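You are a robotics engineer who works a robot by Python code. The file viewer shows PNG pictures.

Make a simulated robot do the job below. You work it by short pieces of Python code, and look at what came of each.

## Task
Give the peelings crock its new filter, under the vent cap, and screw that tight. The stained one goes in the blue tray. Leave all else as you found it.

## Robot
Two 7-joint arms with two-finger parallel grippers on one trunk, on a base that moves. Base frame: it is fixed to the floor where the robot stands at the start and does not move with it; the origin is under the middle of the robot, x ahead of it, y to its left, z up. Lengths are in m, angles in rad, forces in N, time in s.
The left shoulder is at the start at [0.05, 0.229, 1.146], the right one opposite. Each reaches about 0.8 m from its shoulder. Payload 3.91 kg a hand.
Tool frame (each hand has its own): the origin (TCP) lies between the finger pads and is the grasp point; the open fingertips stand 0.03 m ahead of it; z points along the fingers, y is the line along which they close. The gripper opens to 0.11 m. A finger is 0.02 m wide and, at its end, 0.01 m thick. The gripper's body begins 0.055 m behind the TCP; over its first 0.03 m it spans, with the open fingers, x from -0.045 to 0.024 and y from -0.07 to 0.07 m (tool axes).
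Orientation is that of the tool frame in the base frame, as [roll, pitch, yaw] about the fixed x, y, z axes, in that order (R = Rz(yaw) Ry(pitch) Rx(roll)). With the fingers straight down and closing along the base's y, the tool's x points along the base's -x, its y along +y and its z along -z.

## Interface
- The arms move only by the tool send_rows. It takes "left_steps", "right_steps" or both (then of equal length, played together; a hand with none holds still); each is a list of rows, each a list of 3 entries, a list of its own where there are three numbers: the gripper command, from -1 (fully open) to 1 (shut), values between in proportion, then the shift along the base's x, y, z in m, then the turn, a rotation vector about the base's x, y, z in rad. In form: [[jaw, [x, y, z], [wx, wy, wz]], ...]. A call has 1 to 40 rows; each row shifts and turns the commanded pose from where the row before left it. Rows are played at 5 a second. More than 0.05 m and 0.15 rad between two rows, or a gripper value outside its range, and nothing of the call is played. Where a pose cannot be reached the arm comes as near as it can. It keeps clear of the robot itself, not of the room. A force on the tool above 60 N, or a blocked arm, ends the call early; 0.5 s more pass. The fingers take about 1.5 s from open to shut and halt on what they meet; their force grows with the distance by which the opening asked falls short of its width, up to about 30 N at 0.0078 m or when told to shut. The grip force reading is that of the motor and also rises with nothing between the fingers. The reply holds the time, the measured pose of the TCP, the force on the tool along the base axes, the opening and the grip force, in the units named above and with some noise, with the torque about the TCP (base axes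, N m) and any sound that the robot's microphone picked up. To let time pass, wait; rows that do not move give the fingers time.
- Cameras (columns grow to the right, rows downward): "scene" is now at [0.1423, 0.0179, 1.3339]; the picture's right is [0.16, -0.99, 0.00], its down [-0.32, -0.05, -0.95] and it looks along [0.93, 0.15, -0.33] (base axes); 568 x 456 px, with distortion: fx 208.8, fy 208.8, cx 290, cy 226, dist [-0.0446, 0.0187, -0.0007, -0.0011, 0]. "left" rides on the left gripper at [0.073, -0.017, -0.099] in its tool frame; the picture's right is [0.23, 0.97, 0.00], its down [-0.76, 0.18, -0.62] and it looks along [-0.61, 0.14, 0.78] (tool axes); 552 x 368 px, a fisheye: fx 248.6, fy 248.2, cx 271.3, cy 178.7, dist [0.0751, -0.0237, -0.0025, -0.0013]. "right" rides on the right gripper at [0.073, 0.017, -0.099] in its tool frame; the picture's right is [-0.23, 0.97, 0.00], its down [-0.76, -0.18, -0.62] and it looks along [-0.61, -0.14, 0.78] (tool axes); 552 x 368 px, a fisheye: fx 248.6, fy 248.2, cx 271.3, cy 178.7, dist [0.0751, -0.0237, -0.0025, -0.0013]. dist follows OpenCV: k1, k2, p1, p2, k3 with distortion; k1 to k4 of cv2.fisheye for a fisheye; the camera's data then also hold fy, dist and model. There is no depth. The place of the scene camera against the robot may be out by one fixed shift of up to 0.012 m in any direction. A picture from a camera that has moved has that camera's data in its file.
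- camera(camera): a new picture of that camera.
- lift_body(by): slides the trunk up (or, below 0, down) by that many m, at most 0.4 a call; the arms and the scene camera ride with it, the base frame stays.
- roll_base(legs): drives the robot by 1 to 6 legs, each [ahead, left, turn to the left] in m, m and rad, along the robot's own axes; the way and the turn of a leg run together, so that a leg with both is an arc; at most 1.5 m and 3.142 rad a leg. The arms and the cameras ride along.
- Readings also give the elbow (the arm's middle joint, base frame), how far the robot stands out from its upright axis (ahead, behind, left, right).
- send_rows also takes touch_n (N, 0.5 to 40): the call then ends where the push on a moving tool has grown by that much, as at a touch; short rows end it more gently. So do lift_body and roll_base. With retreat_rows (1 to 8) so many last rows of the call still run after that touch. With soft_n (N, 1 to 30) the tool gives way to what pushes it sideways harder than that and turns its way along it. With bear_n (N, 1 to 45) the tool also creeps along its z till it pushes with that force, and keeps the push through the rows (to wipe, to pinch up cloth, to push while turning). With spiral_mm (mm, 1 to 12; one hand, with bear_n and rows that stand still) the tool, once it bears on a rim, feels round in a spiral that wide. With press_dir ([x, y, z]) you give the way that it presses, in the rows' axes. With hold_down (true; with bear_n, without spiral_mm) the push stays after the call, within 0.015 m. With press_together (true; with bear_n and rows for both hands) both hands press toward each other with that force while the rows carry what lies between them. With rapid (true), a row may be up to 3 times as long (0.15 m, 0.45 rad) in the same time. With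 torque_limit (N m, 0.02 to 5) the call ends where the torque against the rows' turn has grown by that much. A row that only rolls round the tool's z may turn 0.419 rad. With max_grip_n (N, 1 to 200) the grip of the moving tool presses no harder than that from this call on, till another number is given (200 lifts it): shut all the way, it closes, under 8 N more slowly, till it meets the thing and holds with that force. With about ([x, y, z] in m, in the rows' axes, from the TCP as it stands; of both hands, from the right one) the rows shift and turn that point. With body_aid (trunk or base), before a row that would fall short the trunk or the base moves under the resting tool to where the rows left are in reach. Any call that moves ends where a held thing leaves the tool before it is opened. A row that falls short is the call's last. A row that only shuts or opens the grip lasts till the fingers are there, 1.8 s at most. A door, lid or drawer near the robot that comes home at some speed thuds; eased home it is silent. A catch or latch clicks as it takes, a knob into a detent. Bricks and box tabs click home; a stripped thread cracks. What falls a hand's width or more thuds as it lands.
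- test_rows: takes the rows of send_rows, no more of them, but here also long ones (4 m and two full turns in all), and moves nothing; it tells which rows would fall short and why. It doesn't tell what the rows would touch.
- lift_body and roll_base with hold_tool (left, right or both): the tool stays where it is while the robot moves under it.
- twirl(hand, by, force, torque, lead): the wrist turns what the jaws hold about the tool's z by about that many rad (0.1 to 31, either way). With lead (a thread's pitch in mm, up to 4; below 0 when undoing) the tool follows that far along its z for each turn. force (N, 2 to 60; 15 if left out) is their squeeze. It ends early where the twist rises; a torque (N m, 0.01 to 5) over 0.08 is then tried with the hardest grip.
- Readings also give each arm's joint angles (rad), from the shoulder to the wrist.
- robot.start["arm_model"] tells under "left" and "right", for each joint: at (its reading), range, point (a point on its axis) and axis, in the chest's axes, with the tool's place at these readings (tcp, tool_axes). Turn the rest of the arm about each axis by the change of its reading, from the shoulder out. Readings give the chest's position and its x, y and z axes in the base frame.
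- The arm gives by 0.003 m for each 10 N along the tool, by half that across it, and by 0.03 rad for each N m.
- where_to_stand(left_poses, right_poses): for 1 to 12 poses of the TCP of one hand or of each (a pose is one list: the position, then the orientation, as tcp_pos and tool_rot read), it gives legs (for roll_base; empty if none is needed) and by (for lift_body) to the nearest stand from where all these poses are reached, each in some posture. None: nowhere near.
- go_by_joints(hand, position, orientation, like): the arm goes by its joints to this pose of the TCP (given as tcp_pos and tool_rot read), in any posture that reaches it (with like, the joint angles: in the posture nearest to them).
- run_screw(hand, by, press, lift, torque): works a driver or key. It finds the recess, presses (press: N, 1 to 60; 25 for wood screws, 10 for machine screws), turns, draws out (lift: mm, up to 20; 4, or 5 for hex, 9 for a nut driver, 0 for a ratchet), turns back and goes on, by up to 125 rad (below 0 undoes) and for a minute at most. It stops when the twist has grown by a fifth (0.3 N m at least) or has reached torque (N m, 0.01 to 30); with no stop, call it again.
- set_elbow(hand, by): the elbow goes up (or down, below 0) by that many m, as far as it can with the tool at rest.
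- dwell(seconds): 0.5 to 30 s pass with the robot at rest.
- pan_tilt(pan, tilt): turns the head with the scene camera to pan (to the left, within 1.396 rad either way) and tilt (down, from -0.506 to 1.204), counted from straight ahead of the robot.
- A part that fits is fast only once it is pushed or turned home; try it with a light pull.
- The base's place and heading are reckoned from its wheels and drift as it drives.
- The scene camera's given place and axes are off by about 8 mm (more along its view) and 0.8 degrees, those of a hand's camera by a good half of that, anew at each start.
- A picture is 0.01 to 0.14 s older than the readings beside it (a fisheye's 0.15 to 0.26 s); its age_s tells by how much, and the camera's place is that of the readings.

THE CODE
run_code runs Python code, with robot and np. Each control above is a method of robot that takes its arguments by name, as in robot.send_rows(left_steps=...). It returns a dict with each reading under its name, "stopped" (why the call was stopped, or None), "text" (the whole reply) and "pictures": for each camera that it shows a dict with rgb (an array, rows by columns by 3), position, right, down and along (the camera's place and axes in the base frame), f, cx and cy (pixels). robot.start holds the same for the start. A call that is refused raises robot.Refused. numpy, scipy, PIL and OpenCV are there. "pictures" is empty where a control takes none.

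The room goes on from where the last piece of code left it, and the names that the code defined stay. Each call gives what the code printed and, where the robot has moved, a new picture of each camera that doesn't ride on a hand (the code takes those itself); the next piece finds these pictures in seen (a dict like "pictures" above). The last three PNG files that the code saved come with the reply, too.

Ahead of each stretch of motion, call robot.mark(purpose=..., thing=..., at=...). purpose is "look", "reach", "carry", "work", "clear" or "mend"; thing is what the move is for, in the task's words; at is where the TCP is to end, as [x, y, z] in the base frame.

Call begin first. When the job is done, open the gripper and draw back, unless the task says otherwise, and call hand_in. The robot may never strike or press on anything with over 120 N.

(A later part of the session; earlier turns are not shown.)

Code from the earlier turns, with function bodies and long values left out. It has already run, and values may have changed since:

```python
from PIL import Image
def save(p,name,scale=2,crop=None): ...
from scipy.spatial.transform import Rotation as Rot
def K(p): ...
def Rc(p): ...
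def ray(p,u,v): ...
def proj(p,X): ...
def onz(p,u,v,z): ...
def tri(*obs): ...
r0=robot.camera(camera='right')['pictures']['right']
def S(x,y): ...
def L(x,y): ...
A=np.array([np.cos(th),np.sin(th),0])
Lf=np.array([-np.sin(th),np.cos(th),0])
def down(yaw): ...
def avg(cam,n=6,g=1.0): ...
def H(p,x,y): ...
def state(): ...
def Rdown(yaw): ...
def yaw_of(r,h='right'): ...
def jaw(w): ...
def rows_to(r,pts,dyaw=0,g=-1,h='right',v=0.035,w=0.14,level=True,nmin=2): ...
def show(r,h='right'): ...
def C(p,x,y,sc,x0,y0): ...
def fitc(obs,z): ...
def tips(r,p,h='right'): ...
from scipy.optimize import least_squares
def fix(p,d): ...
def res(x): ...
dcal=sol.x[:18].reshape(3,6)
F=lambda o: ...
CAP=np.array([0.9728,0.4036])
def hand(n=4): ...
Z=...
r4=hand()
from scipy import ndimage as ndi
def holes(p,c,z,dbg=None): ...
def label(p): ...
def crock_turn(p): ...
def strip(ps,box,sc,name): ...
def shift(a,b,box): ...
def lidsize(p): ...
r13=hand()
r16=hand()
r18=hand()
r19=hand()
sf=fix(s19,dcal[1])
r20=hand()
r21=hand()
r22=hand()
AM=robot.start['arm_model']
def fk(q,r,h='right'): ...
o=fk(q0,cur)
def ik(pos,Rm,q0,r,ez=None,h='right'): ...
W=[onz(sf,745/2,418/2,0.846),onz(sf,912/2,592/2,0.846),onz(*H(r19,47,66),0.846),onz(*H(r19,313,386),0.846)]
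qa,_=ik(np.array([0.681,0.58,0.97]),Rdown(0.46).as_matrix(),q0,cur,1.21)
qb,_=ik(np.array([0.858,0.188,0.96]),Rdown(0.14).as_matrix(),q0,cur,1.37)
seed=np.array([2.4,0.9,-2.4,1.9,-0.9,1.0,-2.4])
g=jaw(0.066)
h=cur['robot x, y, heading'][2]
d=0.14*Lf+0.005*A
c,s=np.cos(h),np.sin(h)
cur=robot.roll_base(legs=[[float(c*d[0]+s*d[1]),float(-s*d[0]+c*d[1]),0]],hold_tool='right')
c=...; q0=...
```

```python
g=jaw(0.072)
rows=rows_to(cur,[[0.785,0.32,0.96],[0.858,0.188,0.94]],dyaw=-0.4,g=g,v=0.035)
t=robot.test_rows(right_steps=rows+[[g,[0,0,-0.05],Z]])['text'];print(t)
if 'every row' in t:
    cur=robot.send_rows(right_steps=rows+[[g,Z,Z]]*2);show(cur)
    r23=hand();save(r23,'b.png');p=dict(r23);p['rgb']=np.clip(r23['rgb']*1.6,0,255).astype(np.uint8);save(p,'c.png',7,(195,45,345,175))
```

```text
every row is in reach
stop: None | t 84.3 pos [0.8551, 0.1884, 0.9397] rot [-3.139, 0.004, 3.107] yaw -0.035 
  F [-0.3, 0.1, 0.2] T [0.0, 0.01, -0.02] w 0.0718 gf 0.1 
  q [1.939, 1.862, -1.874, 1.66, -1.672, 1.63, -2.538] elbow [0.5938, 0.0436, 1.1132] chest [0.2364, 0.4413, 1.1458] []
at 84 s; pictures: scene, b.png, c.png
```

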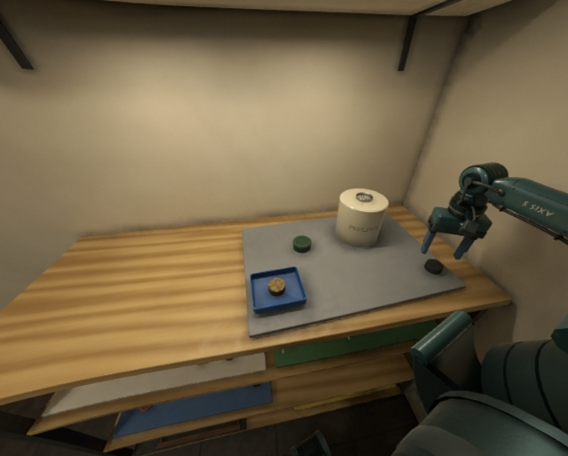

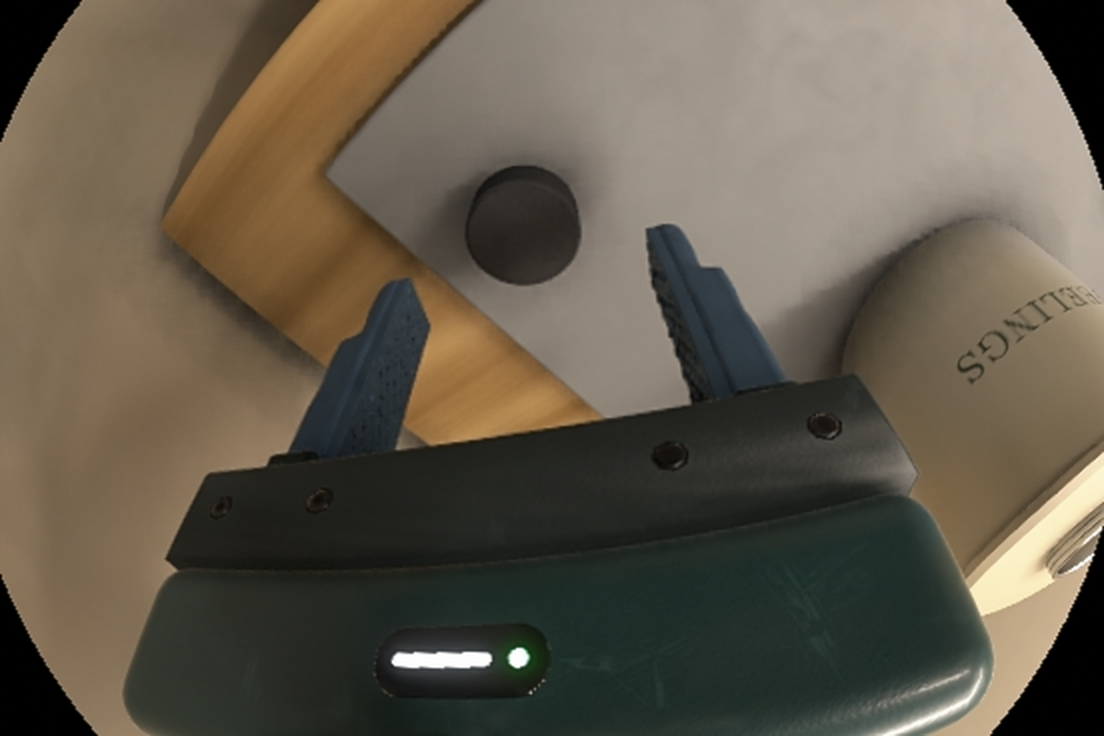

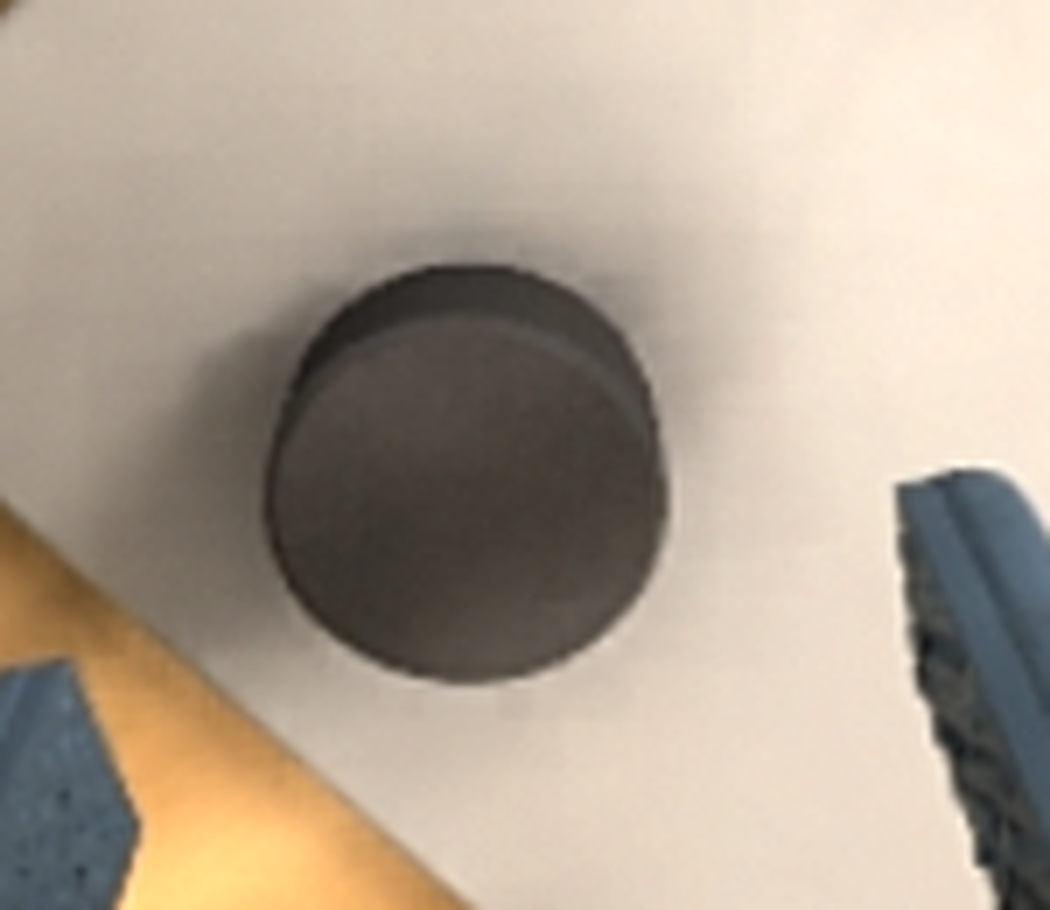

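```python
no=[C(r23,x,y,7,195,45) for x,y in [(264,505),(669,495),(465,312),(468,686),(325,635),(612,630),(335,362),(598,362)]]
for z in (0.868,0.871,0.874): print(z,fitc(no,z))
NEW=fitc(no,0.871)[0]
robot.mark(purpose="reach",thing="new filter",at=[float(NEW[0]),float(NEW[1]),0.8945])
g=jaw(0.060)
cur=robot.send_rows(right_steps=rows_to(cur,[*NEW,0.8945],g=g,v=0.014)+[[g,Z,Z]]*2);show(cur)
r24=hand()
def pair(a,b,box,sc,name,g=(1,1)):
    ims=[np.array(Image.fromarray(np.clip(p['rgb']*k,0,255).astype(np.uint8)).crop(box).resize(((box[2]-box[0])*sc,(box[3]-box[1])*sc),Image.BICUBIC)) for p,k in zip((a,b),g)]
    Image.fromarray(np.hstack(ims)).save(name)
pair(r22,r24,(215,85,320,195),5,'a.png',(1.0,1.6))
```

```text
0.868 (array([0.8591, 0.1834]), np.float64(0.0222), np.float64(0.0002))
0.871 (array([0.8578, 0.1839]), np.float64(0.0218), np.float64(0.0002))
0.874 (array([0.8565, 0.1844]), np.float64(0.0214), np.float64(0.0002))
stop: None | t 85.8 pos [0.8633, 0.1833, 0.8956] rot [3.14, 0.0, 3.107] yaw -0.035 
  F [0.2, -0.5, 0.1] T [0.0, 0.03, 0.0] w 0.0598 gf 0.0 
  q [1.88, 1.841, -1.976, 1.606, -1.655, 1.466, -2.566] elbow [0.5969, 0.0469, 1.1188] chest [0.2364, 0.4412, 1.1458] []
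at 86 s; pictures: scene, a.png
```

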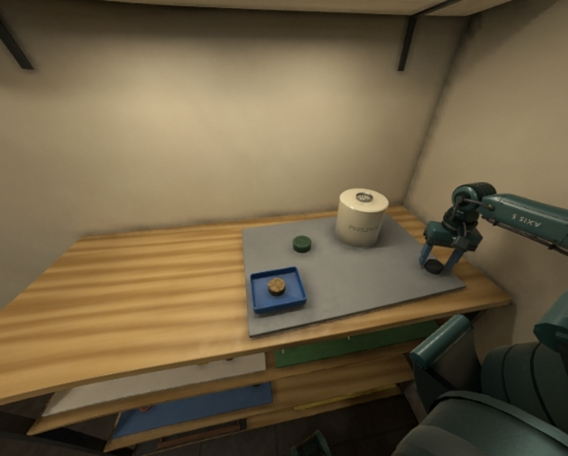

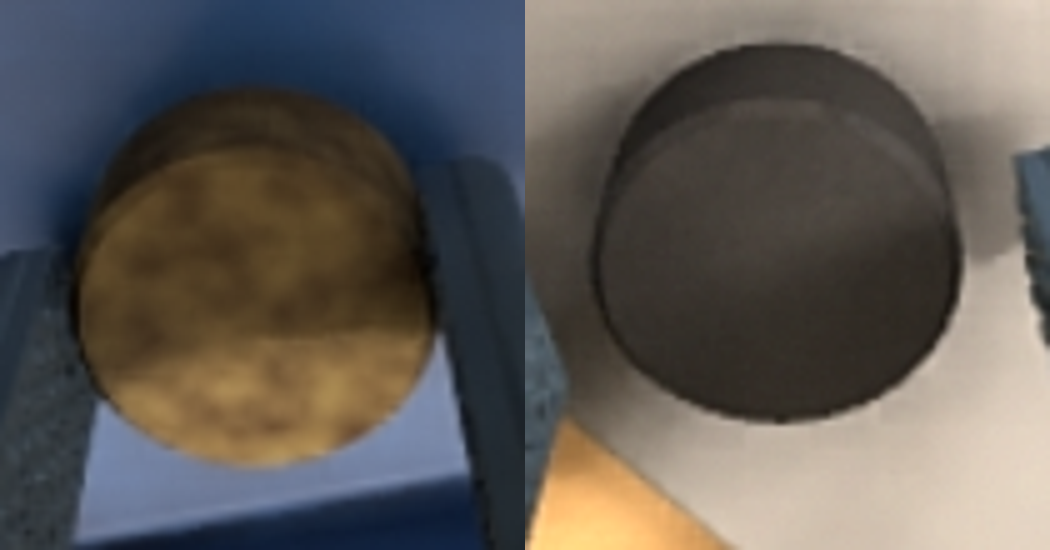

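```python
def nudge(cur,target,g,tol=0.001,n=2,mask=(1,1,1)):
    for i in range(n):
        e=(np.array(target)-cur['right_tcp_pos'])*mask
        if np.abs(e).max()<tol: break
        cur=robot.send_rows(right_steps=[[g,e.tolist(),Z],[g,Z,Z],[g,Z,Z]]);print('nudge',e,cur['right_tcp_pos'])
    return cur
cur=nudge(cur,[*NEW,0.895],g,tol=0.0018)
cur=robot.send_rows(right_steps=[[1,Z,Z]]*3,max_grip_n=12);show(cur)
r25=hand();pair(r22,r25,(215,85,320,195),5,'a.png',(1.0,1.6))
```

```text
nudge [-0.0055  0.0006 -0.0006] [0.8542, 0.1851, 0.8953]
nudge [ 0.0036 -0.0012 -0.0003] [0.8581, 0.1844, 0.8944]
stop: None | t 89.0 pos [0.858, 0.1844, 0.8942] rot [3.14, -0.001, 3.107] yaw -0.035 
  F [0.0, -0.3, 0.0] T [-0.02, 0.0, 0.03] w 0.0427 gf 11.7 
  q [1.873, 1.85, -1.974, 1.62, -1.656, 1.463, -2.559] elbow [0.5907, 0.0439, 1.1189] chest [0.2365, 0.4412, 1.1458] []
at 89 s; pictures: scene, a.png
```

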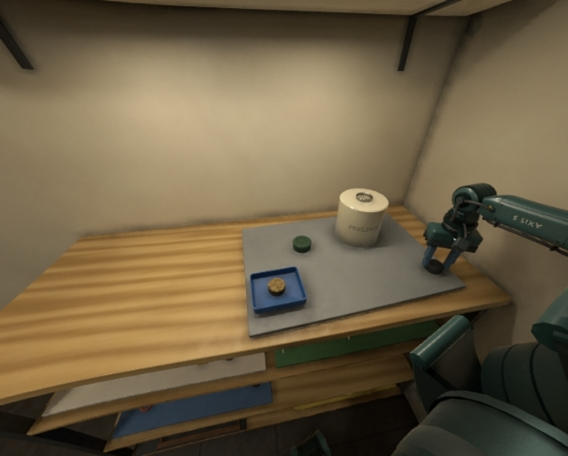

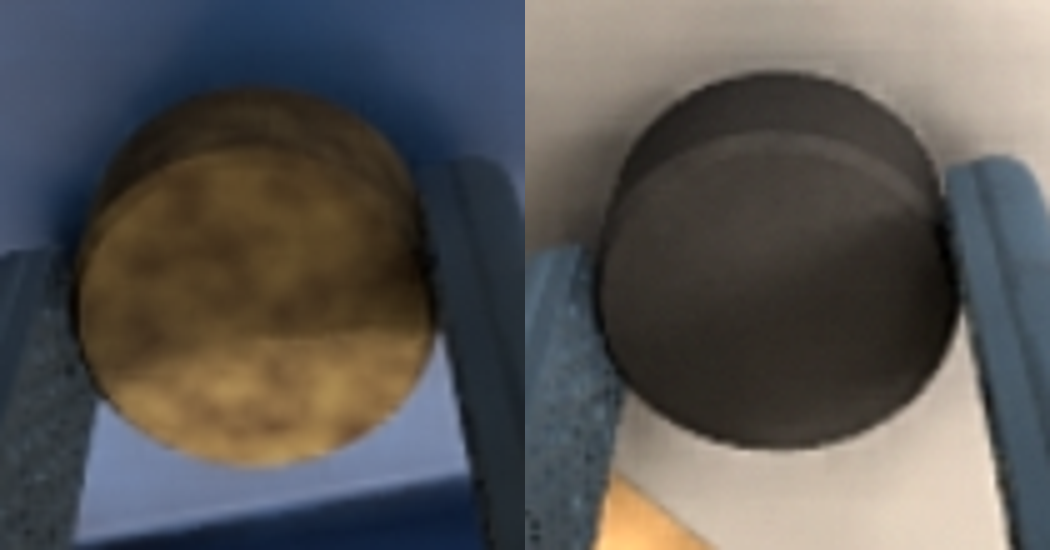

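```python
robot.mark(purpose="carry",thing="new filter",at=[0.974,0.401,1.035])
rows=rows_to(cur,[[0.862,0.195,0.98],[0.895,0.26,1.065],[0.94,0.34,1.075],[0.974,0.400,1.062]],dyaw=0.17,g=1,v=0.032)
t=robot.test_rows(right_steps=rows+[[1,[0,0,-0.035],Z]])['text'];print(t)
if 'every row' in t:
    cur=robot.send_rows(right_steps=rows+[[1,Z,Z]]*2);show(cur)
    r26=hand();save(r26,'b.png');pair(r21,r26,(215,70,320,195),5,'a.png')
    s26=avg('scene',6);save(s26,'c.png',14,(330,170,400,225))
```

```text
every row is in reach
stop: None | t 92.5 pos [0.9755, 0.4009, 1.0625] rot [3.138, -0.003, -3.008] yaw 0.134 
  F [0.5, -0.1, -0.9] T [0.02, 0.0, 0.0] w 0.0427 gf 11.3 
  q [1.881, 1.031, -1.726, 0.93, -1.506, 1.758, -2.625] elbow [0.7273, 0.2391, 1.1972] chest [0.2376, 0.4402, 1.1444] []
at 93 s; pictures: scene, b.png, a.png, c.png
```

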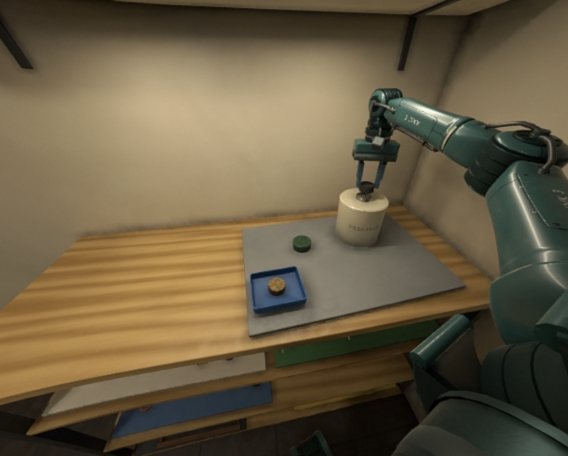

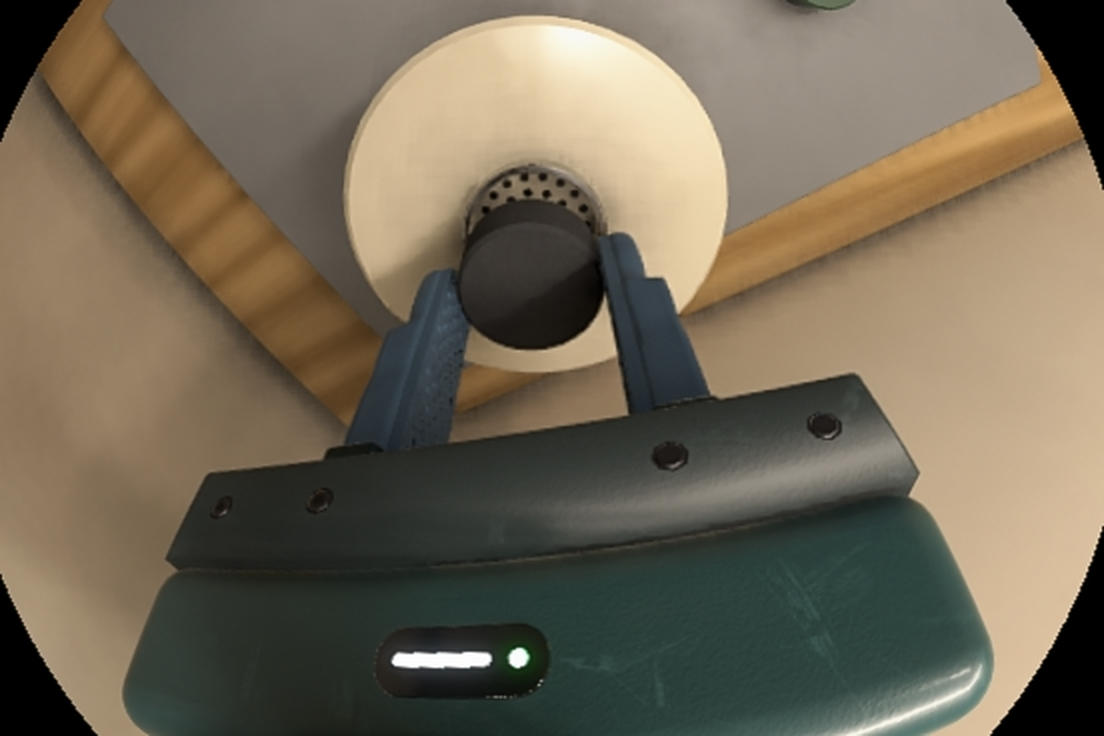

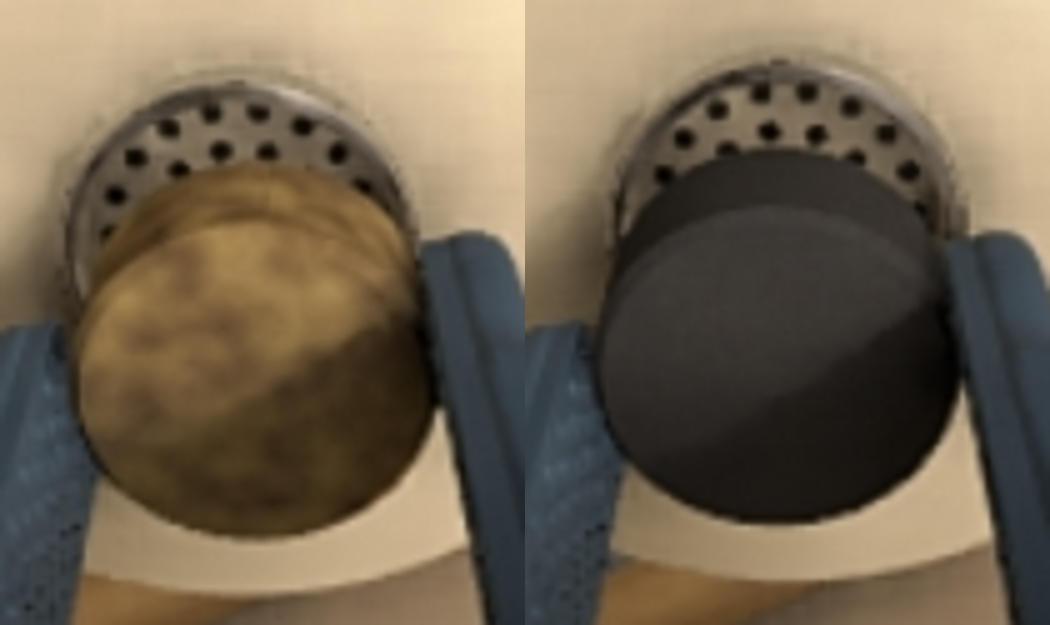

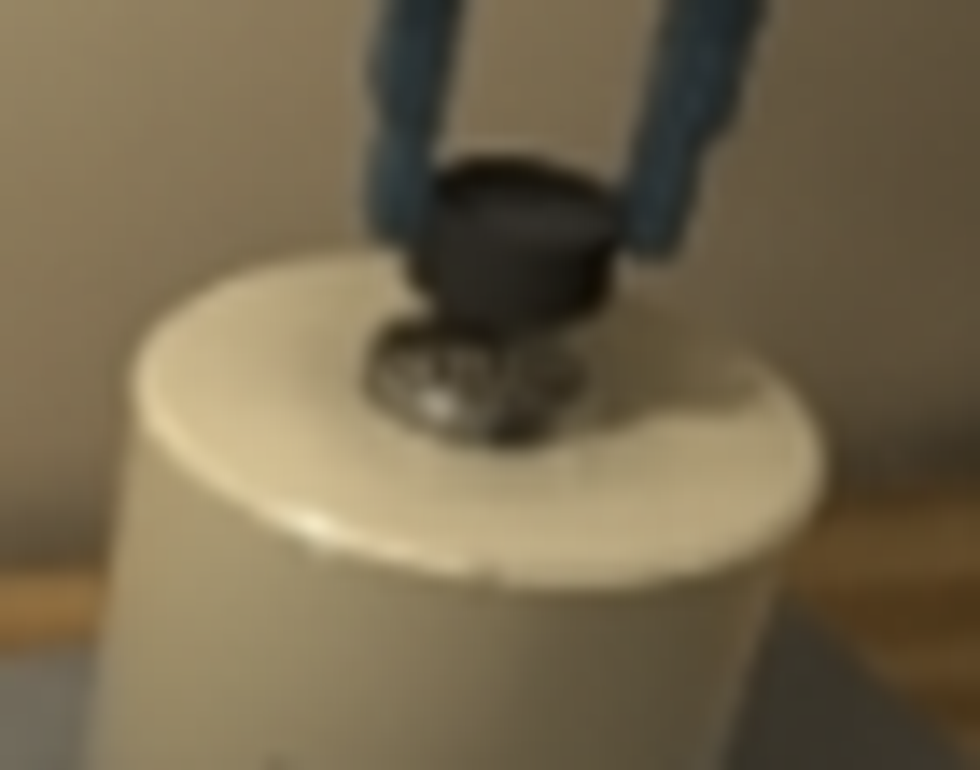

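```python
def lidfit(p,c0=CAP,z=0.99):
    c=np.array(c0[:2],float);img=p['rgb'].astype(np.float32);Y=(img[...,0]-img[...,2])+0.5*img.mean(2)
    for it,wd in enumerate((0.009,0.004,0.003)):
        P=[]
        for a in np.linspace(0,2*np.pi,120,endpoint=False):
            rr=np.linspace(0.0737-wd,0.0737+wd,61);pts=np.c_[c[0]+rr*np.cos(a),c[1]+rr*np.sin(a),np.full(61,z)]
            uv=proj(p,pts);v=ndi.map_coordinates(Y,[uv[:,1],uv[:,0]],order=3);d=-np.gradient(ndi.gaussian_filter1d(v,2));i=np.argmax(d)
            if 3<i<57: P.append(pts[i,:2])
        P=np.array(P)
        s=least_squares(lambda x:np.linalg.norm(P-x[:2],axis=1)-x[2],[*c,0.0737],loss='cauchy',f_scale=0.0003);c=s.x[:2]
    return s.x
for n,p in dict(r19=r19,r20=r20,r21=r21,r26=r26,r4=r4,r16=r16,r13=r13).items(): print(n,lidfit(p))
print('old in r20',fitc([C(r20,x,y,5,215,85) for x,y in [(76,305),(437,300),(255,142),(255,467)]],1.013))
def newc(p,r): return fitc([C(p,x-525,y,5,215,85) for x,y in [(597,292),(960,287),(778,130),(780,450)]],r['right_tcp_pos'][2]-0.0222)
print('new',newc(r26,cur),cur['right_tcp_pos'])
```

```text
r19 [0.9723 0.4009 0.0734]
r20 [0.9731 0.4011 0.0731]
r21 [0.9734 0.4006 0.0744]
r26 [0.9728 0.401  0.0728]
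r4 [0.9736 0.4028 0.073 ]
r16 [0.9732 0.4019 0.0726]
r13 [0.9747 0.4034 0.0726]
old in r20 (array([0.9738, 0.4003]), np.float64(0.0217), np.float64(0.0005))
new (array([0.9735, 0.4005]), np.float64(0.0211), np.float64(0.0002)) [0.9755, 0.4009, 1.0625]
at 93 s; pictures: none, as the robot has not moved
```

```python
cur=robot.send_rows(right_steps=[[1,[-0.0003,0.0003,-0.0028],Z]]*4+[[1,Z,Z]]*2);show(cur)
r27=hand();off=lidfit(r27)[:2]-newc(r27,cur)[0];print(lidfit(r27),off)
pair(r20,r27,(215,70,320,195),5,'a.png')
```

```text
stop: None | t 93.8 pos [0.9725, 0.4008, 1.051] rot [3.138, -0.003, -3.008] yaw 0.134 
  F [0.6, -0.4, -0.1] T [-0.03, -0.02, 0.01] w 0.0427 gf 11.8 
  q [1.862, 1.044, -1.726, 0.955, -1.503, 1.737, -2.613] elbow [0.7277, 0.2367, 1.1902] chest [0.2376, 0.4404, 1.1444] []
[0.9722 0.4018 0.0735] [-0.0009 -0.0002]
at 94 s; pictures: scene, a.png
```

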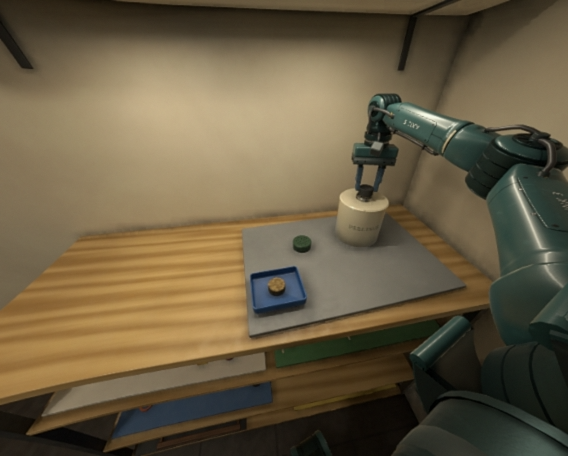

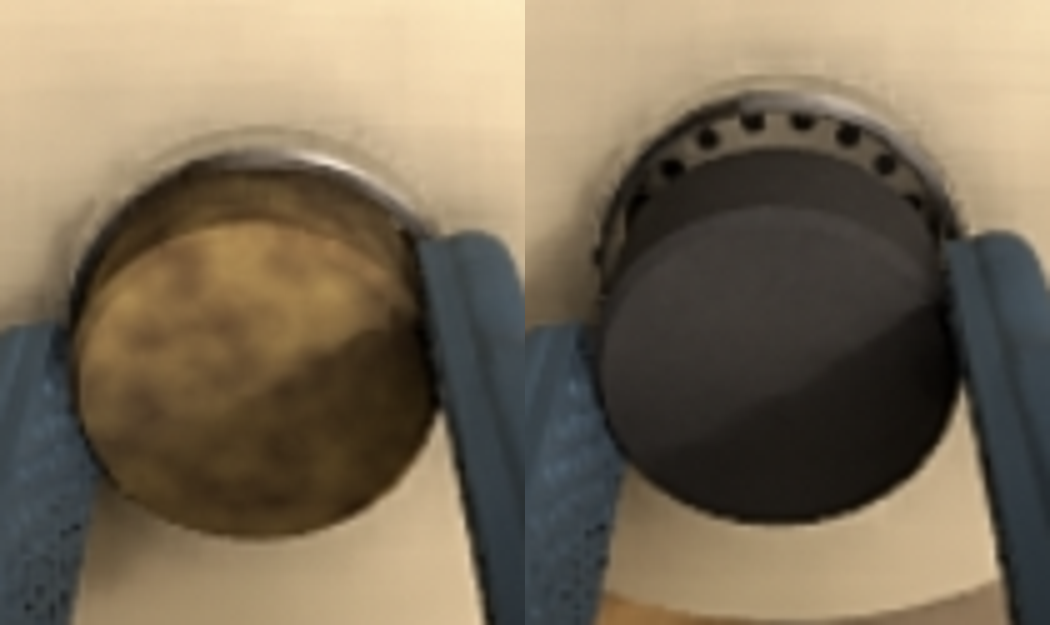

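```python
Rt0=Rot.from_euler('xyz',robot.start['right_tool_rot']).as_matrix()
r0f=fix(r0,dcal[0]);Rct=Rc(r0f).T@Rt0;tct=Rc(r0f).T@(r0['position']-Rt0@np.array([0.073,0.017,-0.099])-r0f['position'])
def camtcp(p): return p['position']+Rc(p)@tct
for n,p in dict(r4=r4,r16=r16,r18=r18,r19=r19,r20=r20,r21=r21,r22=r22,r23=r23,r24=r24,r25=r25,r26=r26,r27=r27).items(): print(n,camtcp(p),(Rc(p)@Rct)[:,2])
def newc(p): return fitc([C(p,x-525,y,5,215,85) for x,y in [(597,292),(960,287),(778,130),(780,450)]],camtcp(p)[2]-(camtcp(r20)[2]-1.013))
print(lidfit(r26)[:2]-newc(r26)[0],lidfit(r27)[:2]-newc(r27)[0],newc(r27))
```

```text
r4 [0.9726 0.4015 1.028 ] [ 0.0025 -0.0042 -1.    ]
r16 [0.9722 0.4015 1.0355] [-0.0091 -0.0019 -0.9999]
r18 [0.8613 0.5708 0.8855] [ 0.0008 -0.0034 -1.    ]
r19 [0.9699 0.4013 1.0726] [-0.0016 -0.0038 -1.    ]
r20 [0.9715 0.4001 1.0358] [-0.001   0.009  -0.9999]
r21 [0.9709 0.4034 1.0639] [-0.001   0.0082 -1.    ]
r22 [0.679  0.6011 0.8982] [-0.0004  0.0021 -1.    ]
r23 [0.8548 0.1892 0.9411] [ 0.0028 -0.0032 -1.    ]
r24 [0.8603 0.1844 0.8961] [-0.0012  0.0013 -1.    ]
r25 [0.8573 0.1849 0.8939] [-0.002  0.003 -1.   ]
r26 [0.9743 0.4005 1.0617] [-0.0058  0.0031 -1.    ]
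r27 [0.9725 0.4022 1.0524] [-0.0069  0.0008 -1.0001]
[-0.0015  0.0006] [-0.0004 -0.0003] (array([0.9726, 0.4021]), np.float64(0.0213), np.float64(0.0002))
at 94 s; pictures: none, as the robot has not moved
```

```python
cur=robot.send_rows(right_steps=[[1,[0,0,-0.002],Z]]*11,touch_n=3);show(cur)
r28=hand();print(camtcp(r28),lidfit(r28),lidfit(r28)[:2]-newc(r28)[0])
pair(r20,r28,(215,70,320,195),5,'a.png')
s28=avg('scene',6);save(s28,'c.png',14,(330,170,400,225))
```

```text
stop: stopped in row 9 (right hand): the force on the tool changed by as much as was asked; the commanded pose now lies on the row's line, as far along as the tool got | t 96.2 pos [0.973, 0.4009, 1.0357] rot [3.138, -0.003, -3.008] yaw 0.134 
  F [0.3, 1.5, 0.9] T [0.01, 0.01, 0.01] w 0.0427 gf 11.3 
  q [1.833, 1.063, -1.726, 0.984, -1.501, 1.705, -2.601] elbow [0.7288, 0.2325, 1.181] chest [0.2376, 0.4405, 1.1444] []
[0.9719 0.4013 1.0358] [0.972  0.4016 0.0727] [0.0001 0.0003]
at 96 s; pictures: scene, a.png, c.png
```

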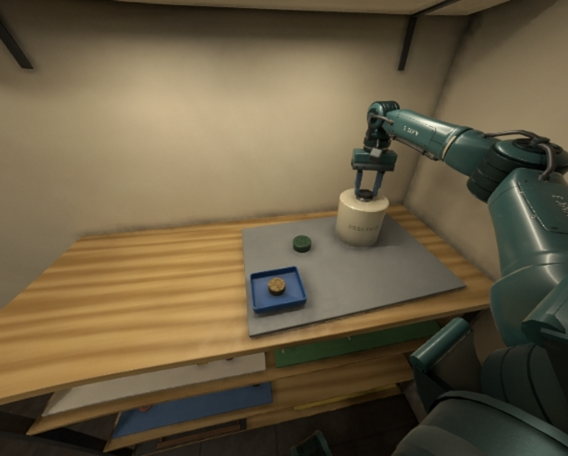

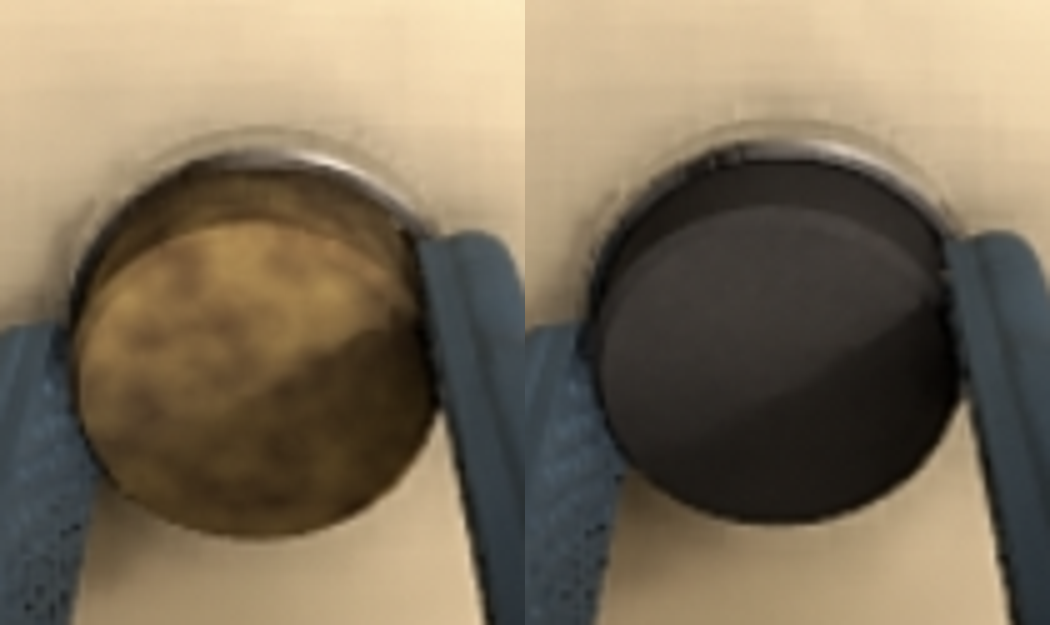

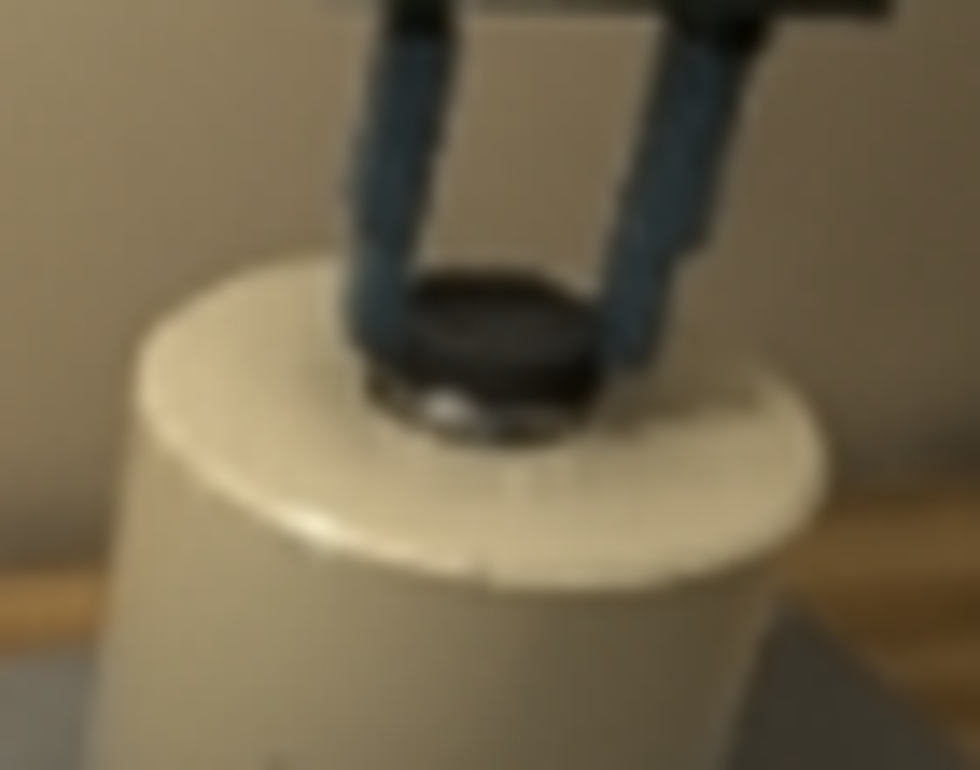

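```python
robot.mark(purpose="clear",thing="new filter",at=[0.972,0.402,1.07])
g=jaw(0.06);g2=jaw(0.082)
cur=robot.send_rows(right_steps=[[g,Z,Z]]+[[g2,[0,0,0.012],Z]]*3);show(cur)
r29=hand();pair(r19,r29,(215,60,320,175),5,'a.png');print(lidfit(r29))
robot.mark(purpose="reach",thing="vent cap",at=[0.862,0.572,0.886])
rows=rows_to(cur,[[0.91,0.495,1.068],[0.868,0.563,1.0],[0.862,0.572,0.93]],dyaw=0.35,g=g2,v=0.035)
cur=robot.send_rows(right_steps=rows+[[g2,Z,Z]]*2);show(cur)
r30=hand();save(r30,'b.png');print(camtcp(r30))
for z in (0.873,0.875,0.877): print(holes(r30,[0.862,0.572],z))
```

```text
stop: None | t 97.7 pos [0.9732, 0.4, 1.0729] rot [-3.137, -0.001, -3.008] yaw 0.134 
  F [0.8, 0.3, -0.4] T [0.01, 0.02, 0.03] w 0.082 gf 0.1 
  q [1.895, 1.028, -1.71, 0.93, -1.524, 1.787, -2.623] elbow [0.7278, 0.2383, 1.1977] chest [0.2376, 0.4404, 1.1444] []
[0.9729 0.4008 0.0741]
stop: None | t 100.4 pos [0.8636, 0.5738, 0.9279] rot [3.136, -0.005, -2.66] yaw 0.482 
  F [0.4, 0.3, 0.0] T [0.02, 0.02, -0.02] w 0.082 gf 0.2 
  q [1.614, 0.846, -1.728, 1.309, -1.503, 1.459, -2.41] elbow [0.7396, 0.302, 1.1496] chest [0.2375, 0.4404, 1.1441] []
[0.862  0.5725 0.9286]
code13:11: RuntimeWarning: Mean of empty slice.
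  Q=np.array([[c[0]+(x-n//2)*s,c[1]+(y-n//2)*s] for y,x in cs]);cc=Q.mean(0)
numpy/_core/_methods.py:144: RuntimeWarning: invalid value encountered in scalar divide
  ret = ret.dtype.type(ret / rcount)
Traceback (most recent call last):
  File "code42", line 10, in <module>
    for z in (0.873,0.875,0.877): print(holes(r30,[0.862,0.572],z))
                                        ~~~~~^^^^^^^^^^^^^^^^^^^^^
  File "code13", line 12, in holes
    a=np.arctan2(*(Q-cc).T[::-1]);ph=np.angle(np.exp(6j*a[np.linalg.norm(Q-cc,axis=1)<0.0095]).sum())/6
TypeError: arctan2() takes from 2 to 3 positional arguments but 0 were given
at 101 s; pictures: scene, a.png, b.png
```

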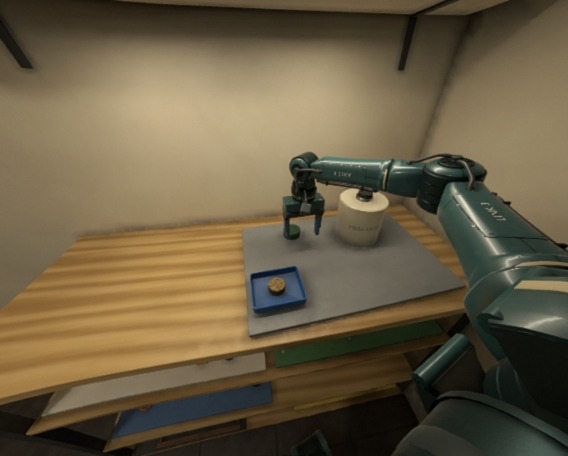

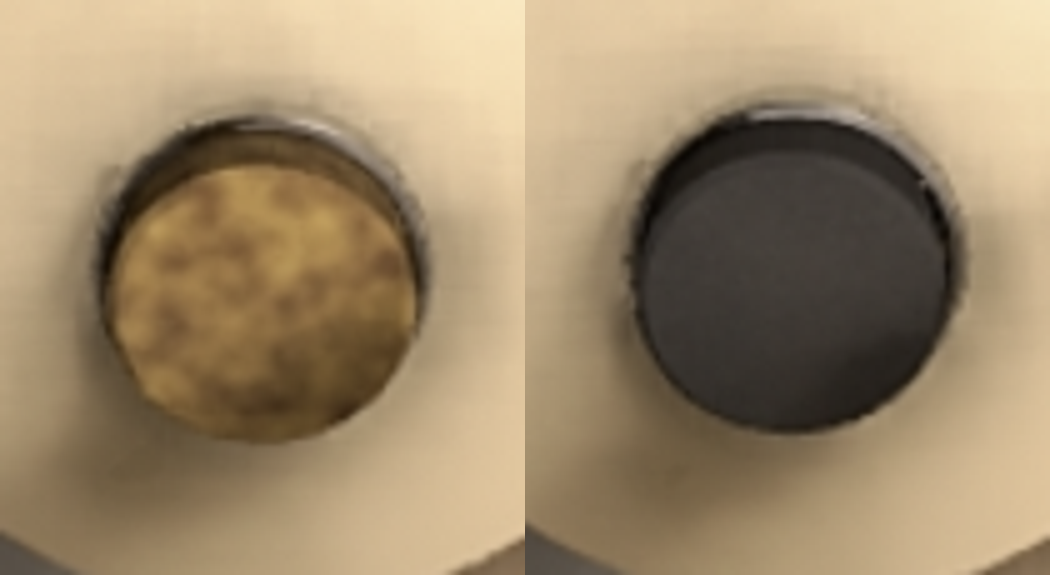

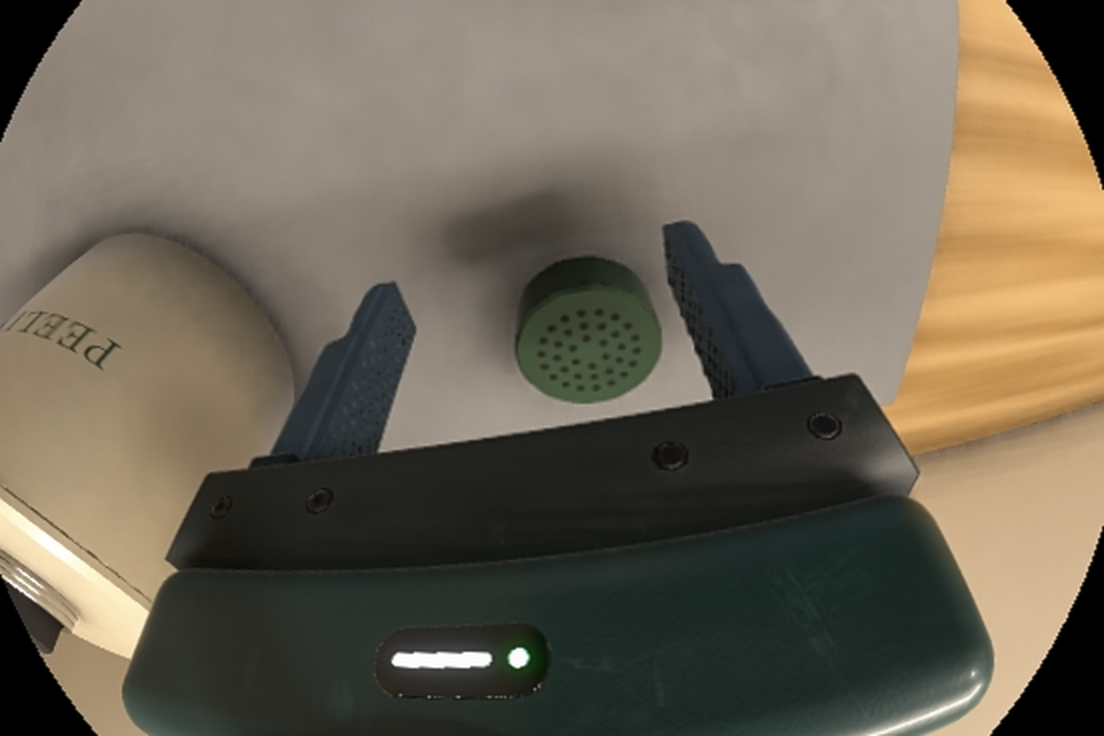

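```python
print(cur['text'])
cur=robot.dwell(seconds=0.5)
r31=hand();c=onz(*H(r31,589,351),0.875);print(c)
for p in (r30,r31):
    for z in (0.873,0.875,0.877): print(z,holes(p,c,z))
print('parked',holes(r18,[0.862,0.572],0.875),camtcp(r18))
s31=avg('scene',6);pair(s28,s31,(240,170,410,320),3,'a.png');save(r29,'b.png');save(r31,'c.png')
```

```text
t: 100.4
left_tcp_pos: [0.2531, 0.9954, 1.2136]
left_tool_rot: [-3.141, 0.002, -2.384]
left_force: [0.3, -0.5, -1.0]
left_mean force: [0.1, -0.3, -0.5]
left_ft_torque: [0.0, -0.02, 0.0]
left_gripper_width: 0.1099
left_grasp_force: 0.1
left_joint angles: [-0.173, 2.29, 0.415, 1.567, 2.285, -1.714, 0.271]
left_elbow: [0.0006, 0.8445, 1.3466]
right_tcp_pos: [0.8636, 0.5738, 0.9279]
right_tool_rot: [3.136, -0.005, -2.66]
right_force: [0.4, 0.3, 0.0]
right_mean force: [-0.08, 0.1, -0.15]
right_ft_torque: [0.02, 0.02, -0.02]
right_gripper_width: 0.082
right_grasp_force: 0.2
right_joint angles: [1.614, 0.846, -1.728, 1.309, -1.503, 1.459, -2.41]
right_elbow: [0.7396, 0.302, 1.1496]
right joints allow a turn about the tool's z of: [5.411, -0.524]
trunk travel left (down, up): [-0.365, 0.138]
robot x, y, heading: [0.2386, 0.4408, 0.761]
stands out: [0.594, 0.295, 0.527, 0.511]
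chest position: [0.2375, 0.4404, 1.1441]
chest axes: [[0.727, 0.6866, 0.0001], [-0.6866, 0.727, 0.0], [-0.0001, 0.0, 1.0]]
head pan, tilt: [-0.501, 0.618]
[0.9005 0.6055 0.875 ]
0.873 (36, array([0.9021, 0.6063]), np.float64(0.0152), np.float64(0.478))
0.875 (36, array([0.9007, 0.6056]), np.float64(0.015), np.float64(0.478))
0.877 (37, array([0.8999, 0.6053]), np.float64(0.01504), np.float64(0.478))
0.873 (18, array([0.9079, 0.614 ]), np.float64(0.01189), np.float64(0.275))
0.875 (20, array([0.907 , 0.6142]), np.float64(0.01221), np.float64(0.031))
0.877 (20, array([0.9055, 0.6135]), np.float64(0.01213), np.float64(0.04))
parked (36, array([0.8641, 0.5716]), np.float64(0.01493), np.float64(0.433)) [0.8613 0.5708 0.8855]
at 101 s; pictures: scene, a.png, b.png, c.png
```

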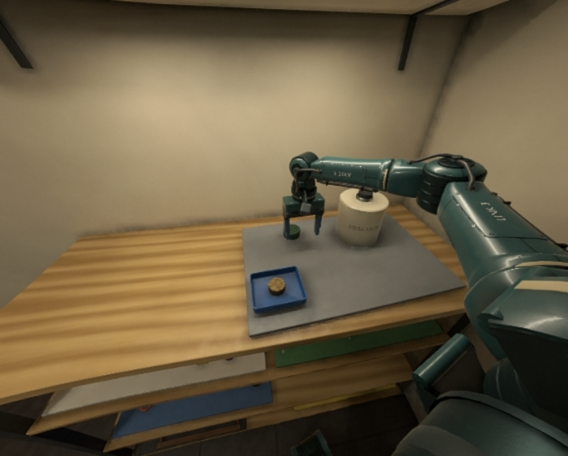

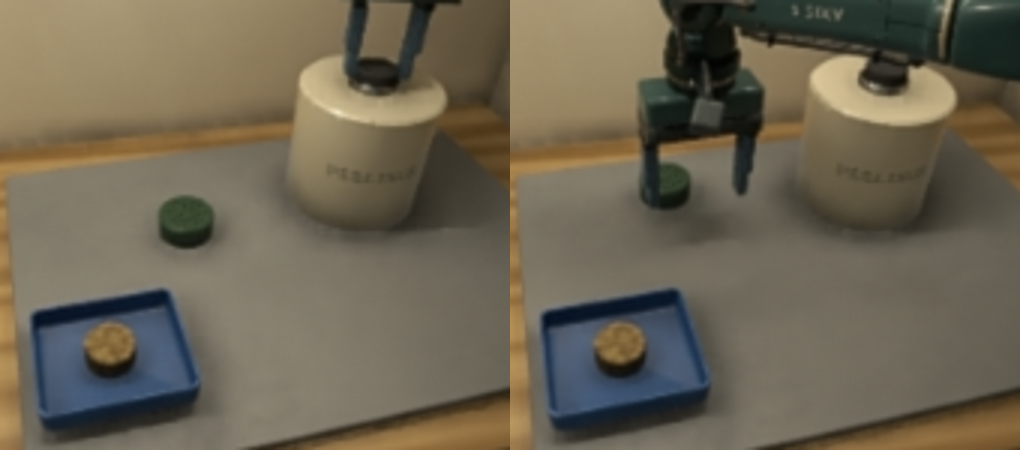

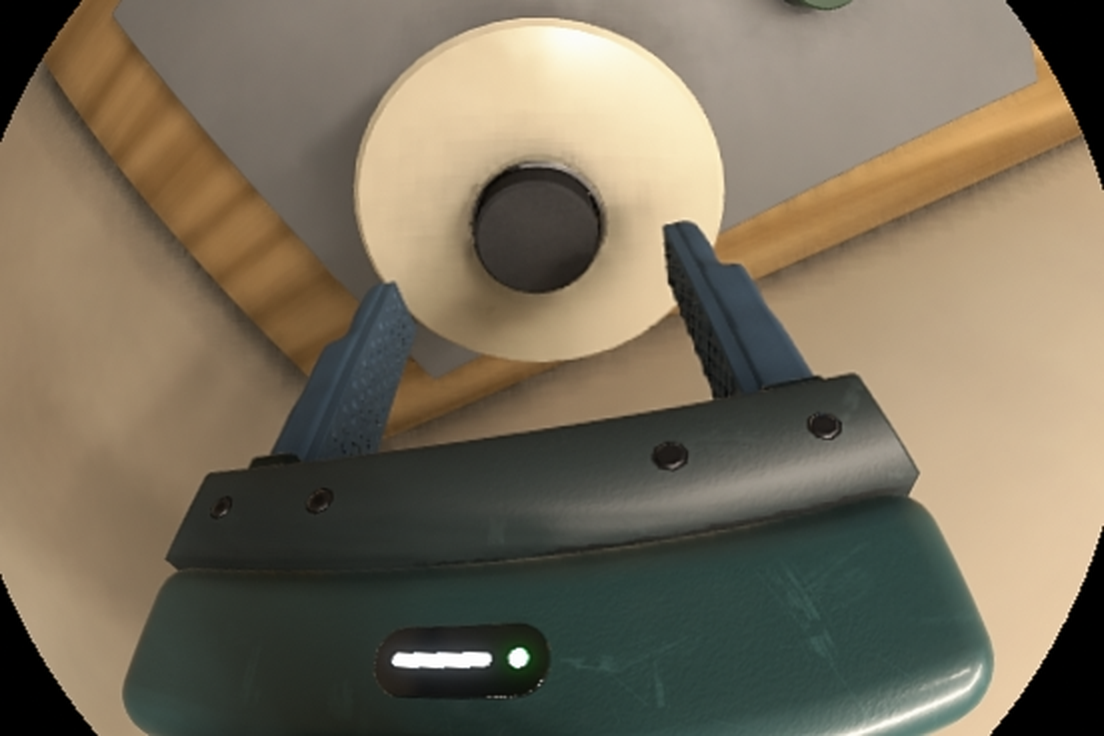

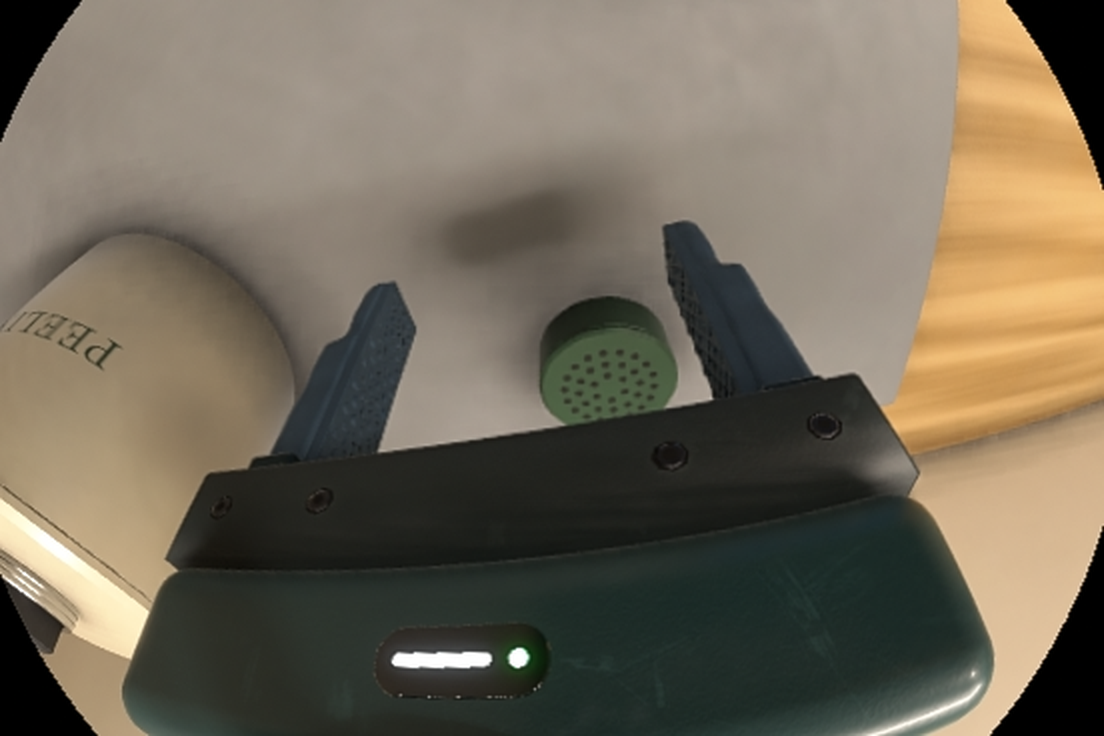

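```python
c=onz(*H(r31,609,385),0.875);print(c,holes(r31,c,0.875))
cur=robot.dwell(seconds=0.5);r32=hand();print(holes(r32,c,0.875))
sh=shift(r31,r32,(268,145,340,195));print(sh)
if np.abs(sh).max()<0.7:
    robot.mark(purpose="reach",thing="vent cap",at=[float(c[0]),float(c[1]),0.886])
    tgt=np.array(cur['right_tcp_pos'])+np.array([c[0],c[1],0.915])-camtcp(r32)
    cur=robot.send_rows(right_steps=rows_to(cur,tgt,g=g2,v=0.022)+[[g2,Z,Z]]*2);show(cur)
    r33=hand();save(r33,'b.png');print(camtcp(r33))
    for z in (0.873,0.875,0.877): print(z,holes(r33,c,z))
```

```text
[0.9153 0.6193 0.875 ] (33, array([0.9152, 0.6192]), np.float64(0.01457), np.float64(0.49))
(33, array([0.9151, 0.6192]), np.float64(0.01454), np.float64(0.491))
[ 0.06 -0.24]
stop: None | t 103.4 pos [0.9165, 0.6209, 0.9135] rot [-3.139, 0.003, -2.659] yaw 0.483 
  F [-0.3, 0.6, 0.1] T [-0.02, -0.02, 0.01] w 0.082 gf 0.0 
  q [1.553, 0.574, -1.705, 0.801, -1.484, 1.457, -2.646] elbow [0.7342, 0.3836, 1.1376] chest [0.2376, 0.4405, 1.144] []
[0.9153 0.6207 0.9144]
0.873 (36, array([0.9195, 0.6212]), np.float64(0.01509), np.float64(0.487))
0.875 (36, array([0.9185, 0.621 ]), np.float64(0.01492), np.float64(0.487))
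0.877 (36, array([0.9174, 0.6208]), np.float64(0.01471), np.float64(0.487))
at 103 s; pictures: scene, b.png
```

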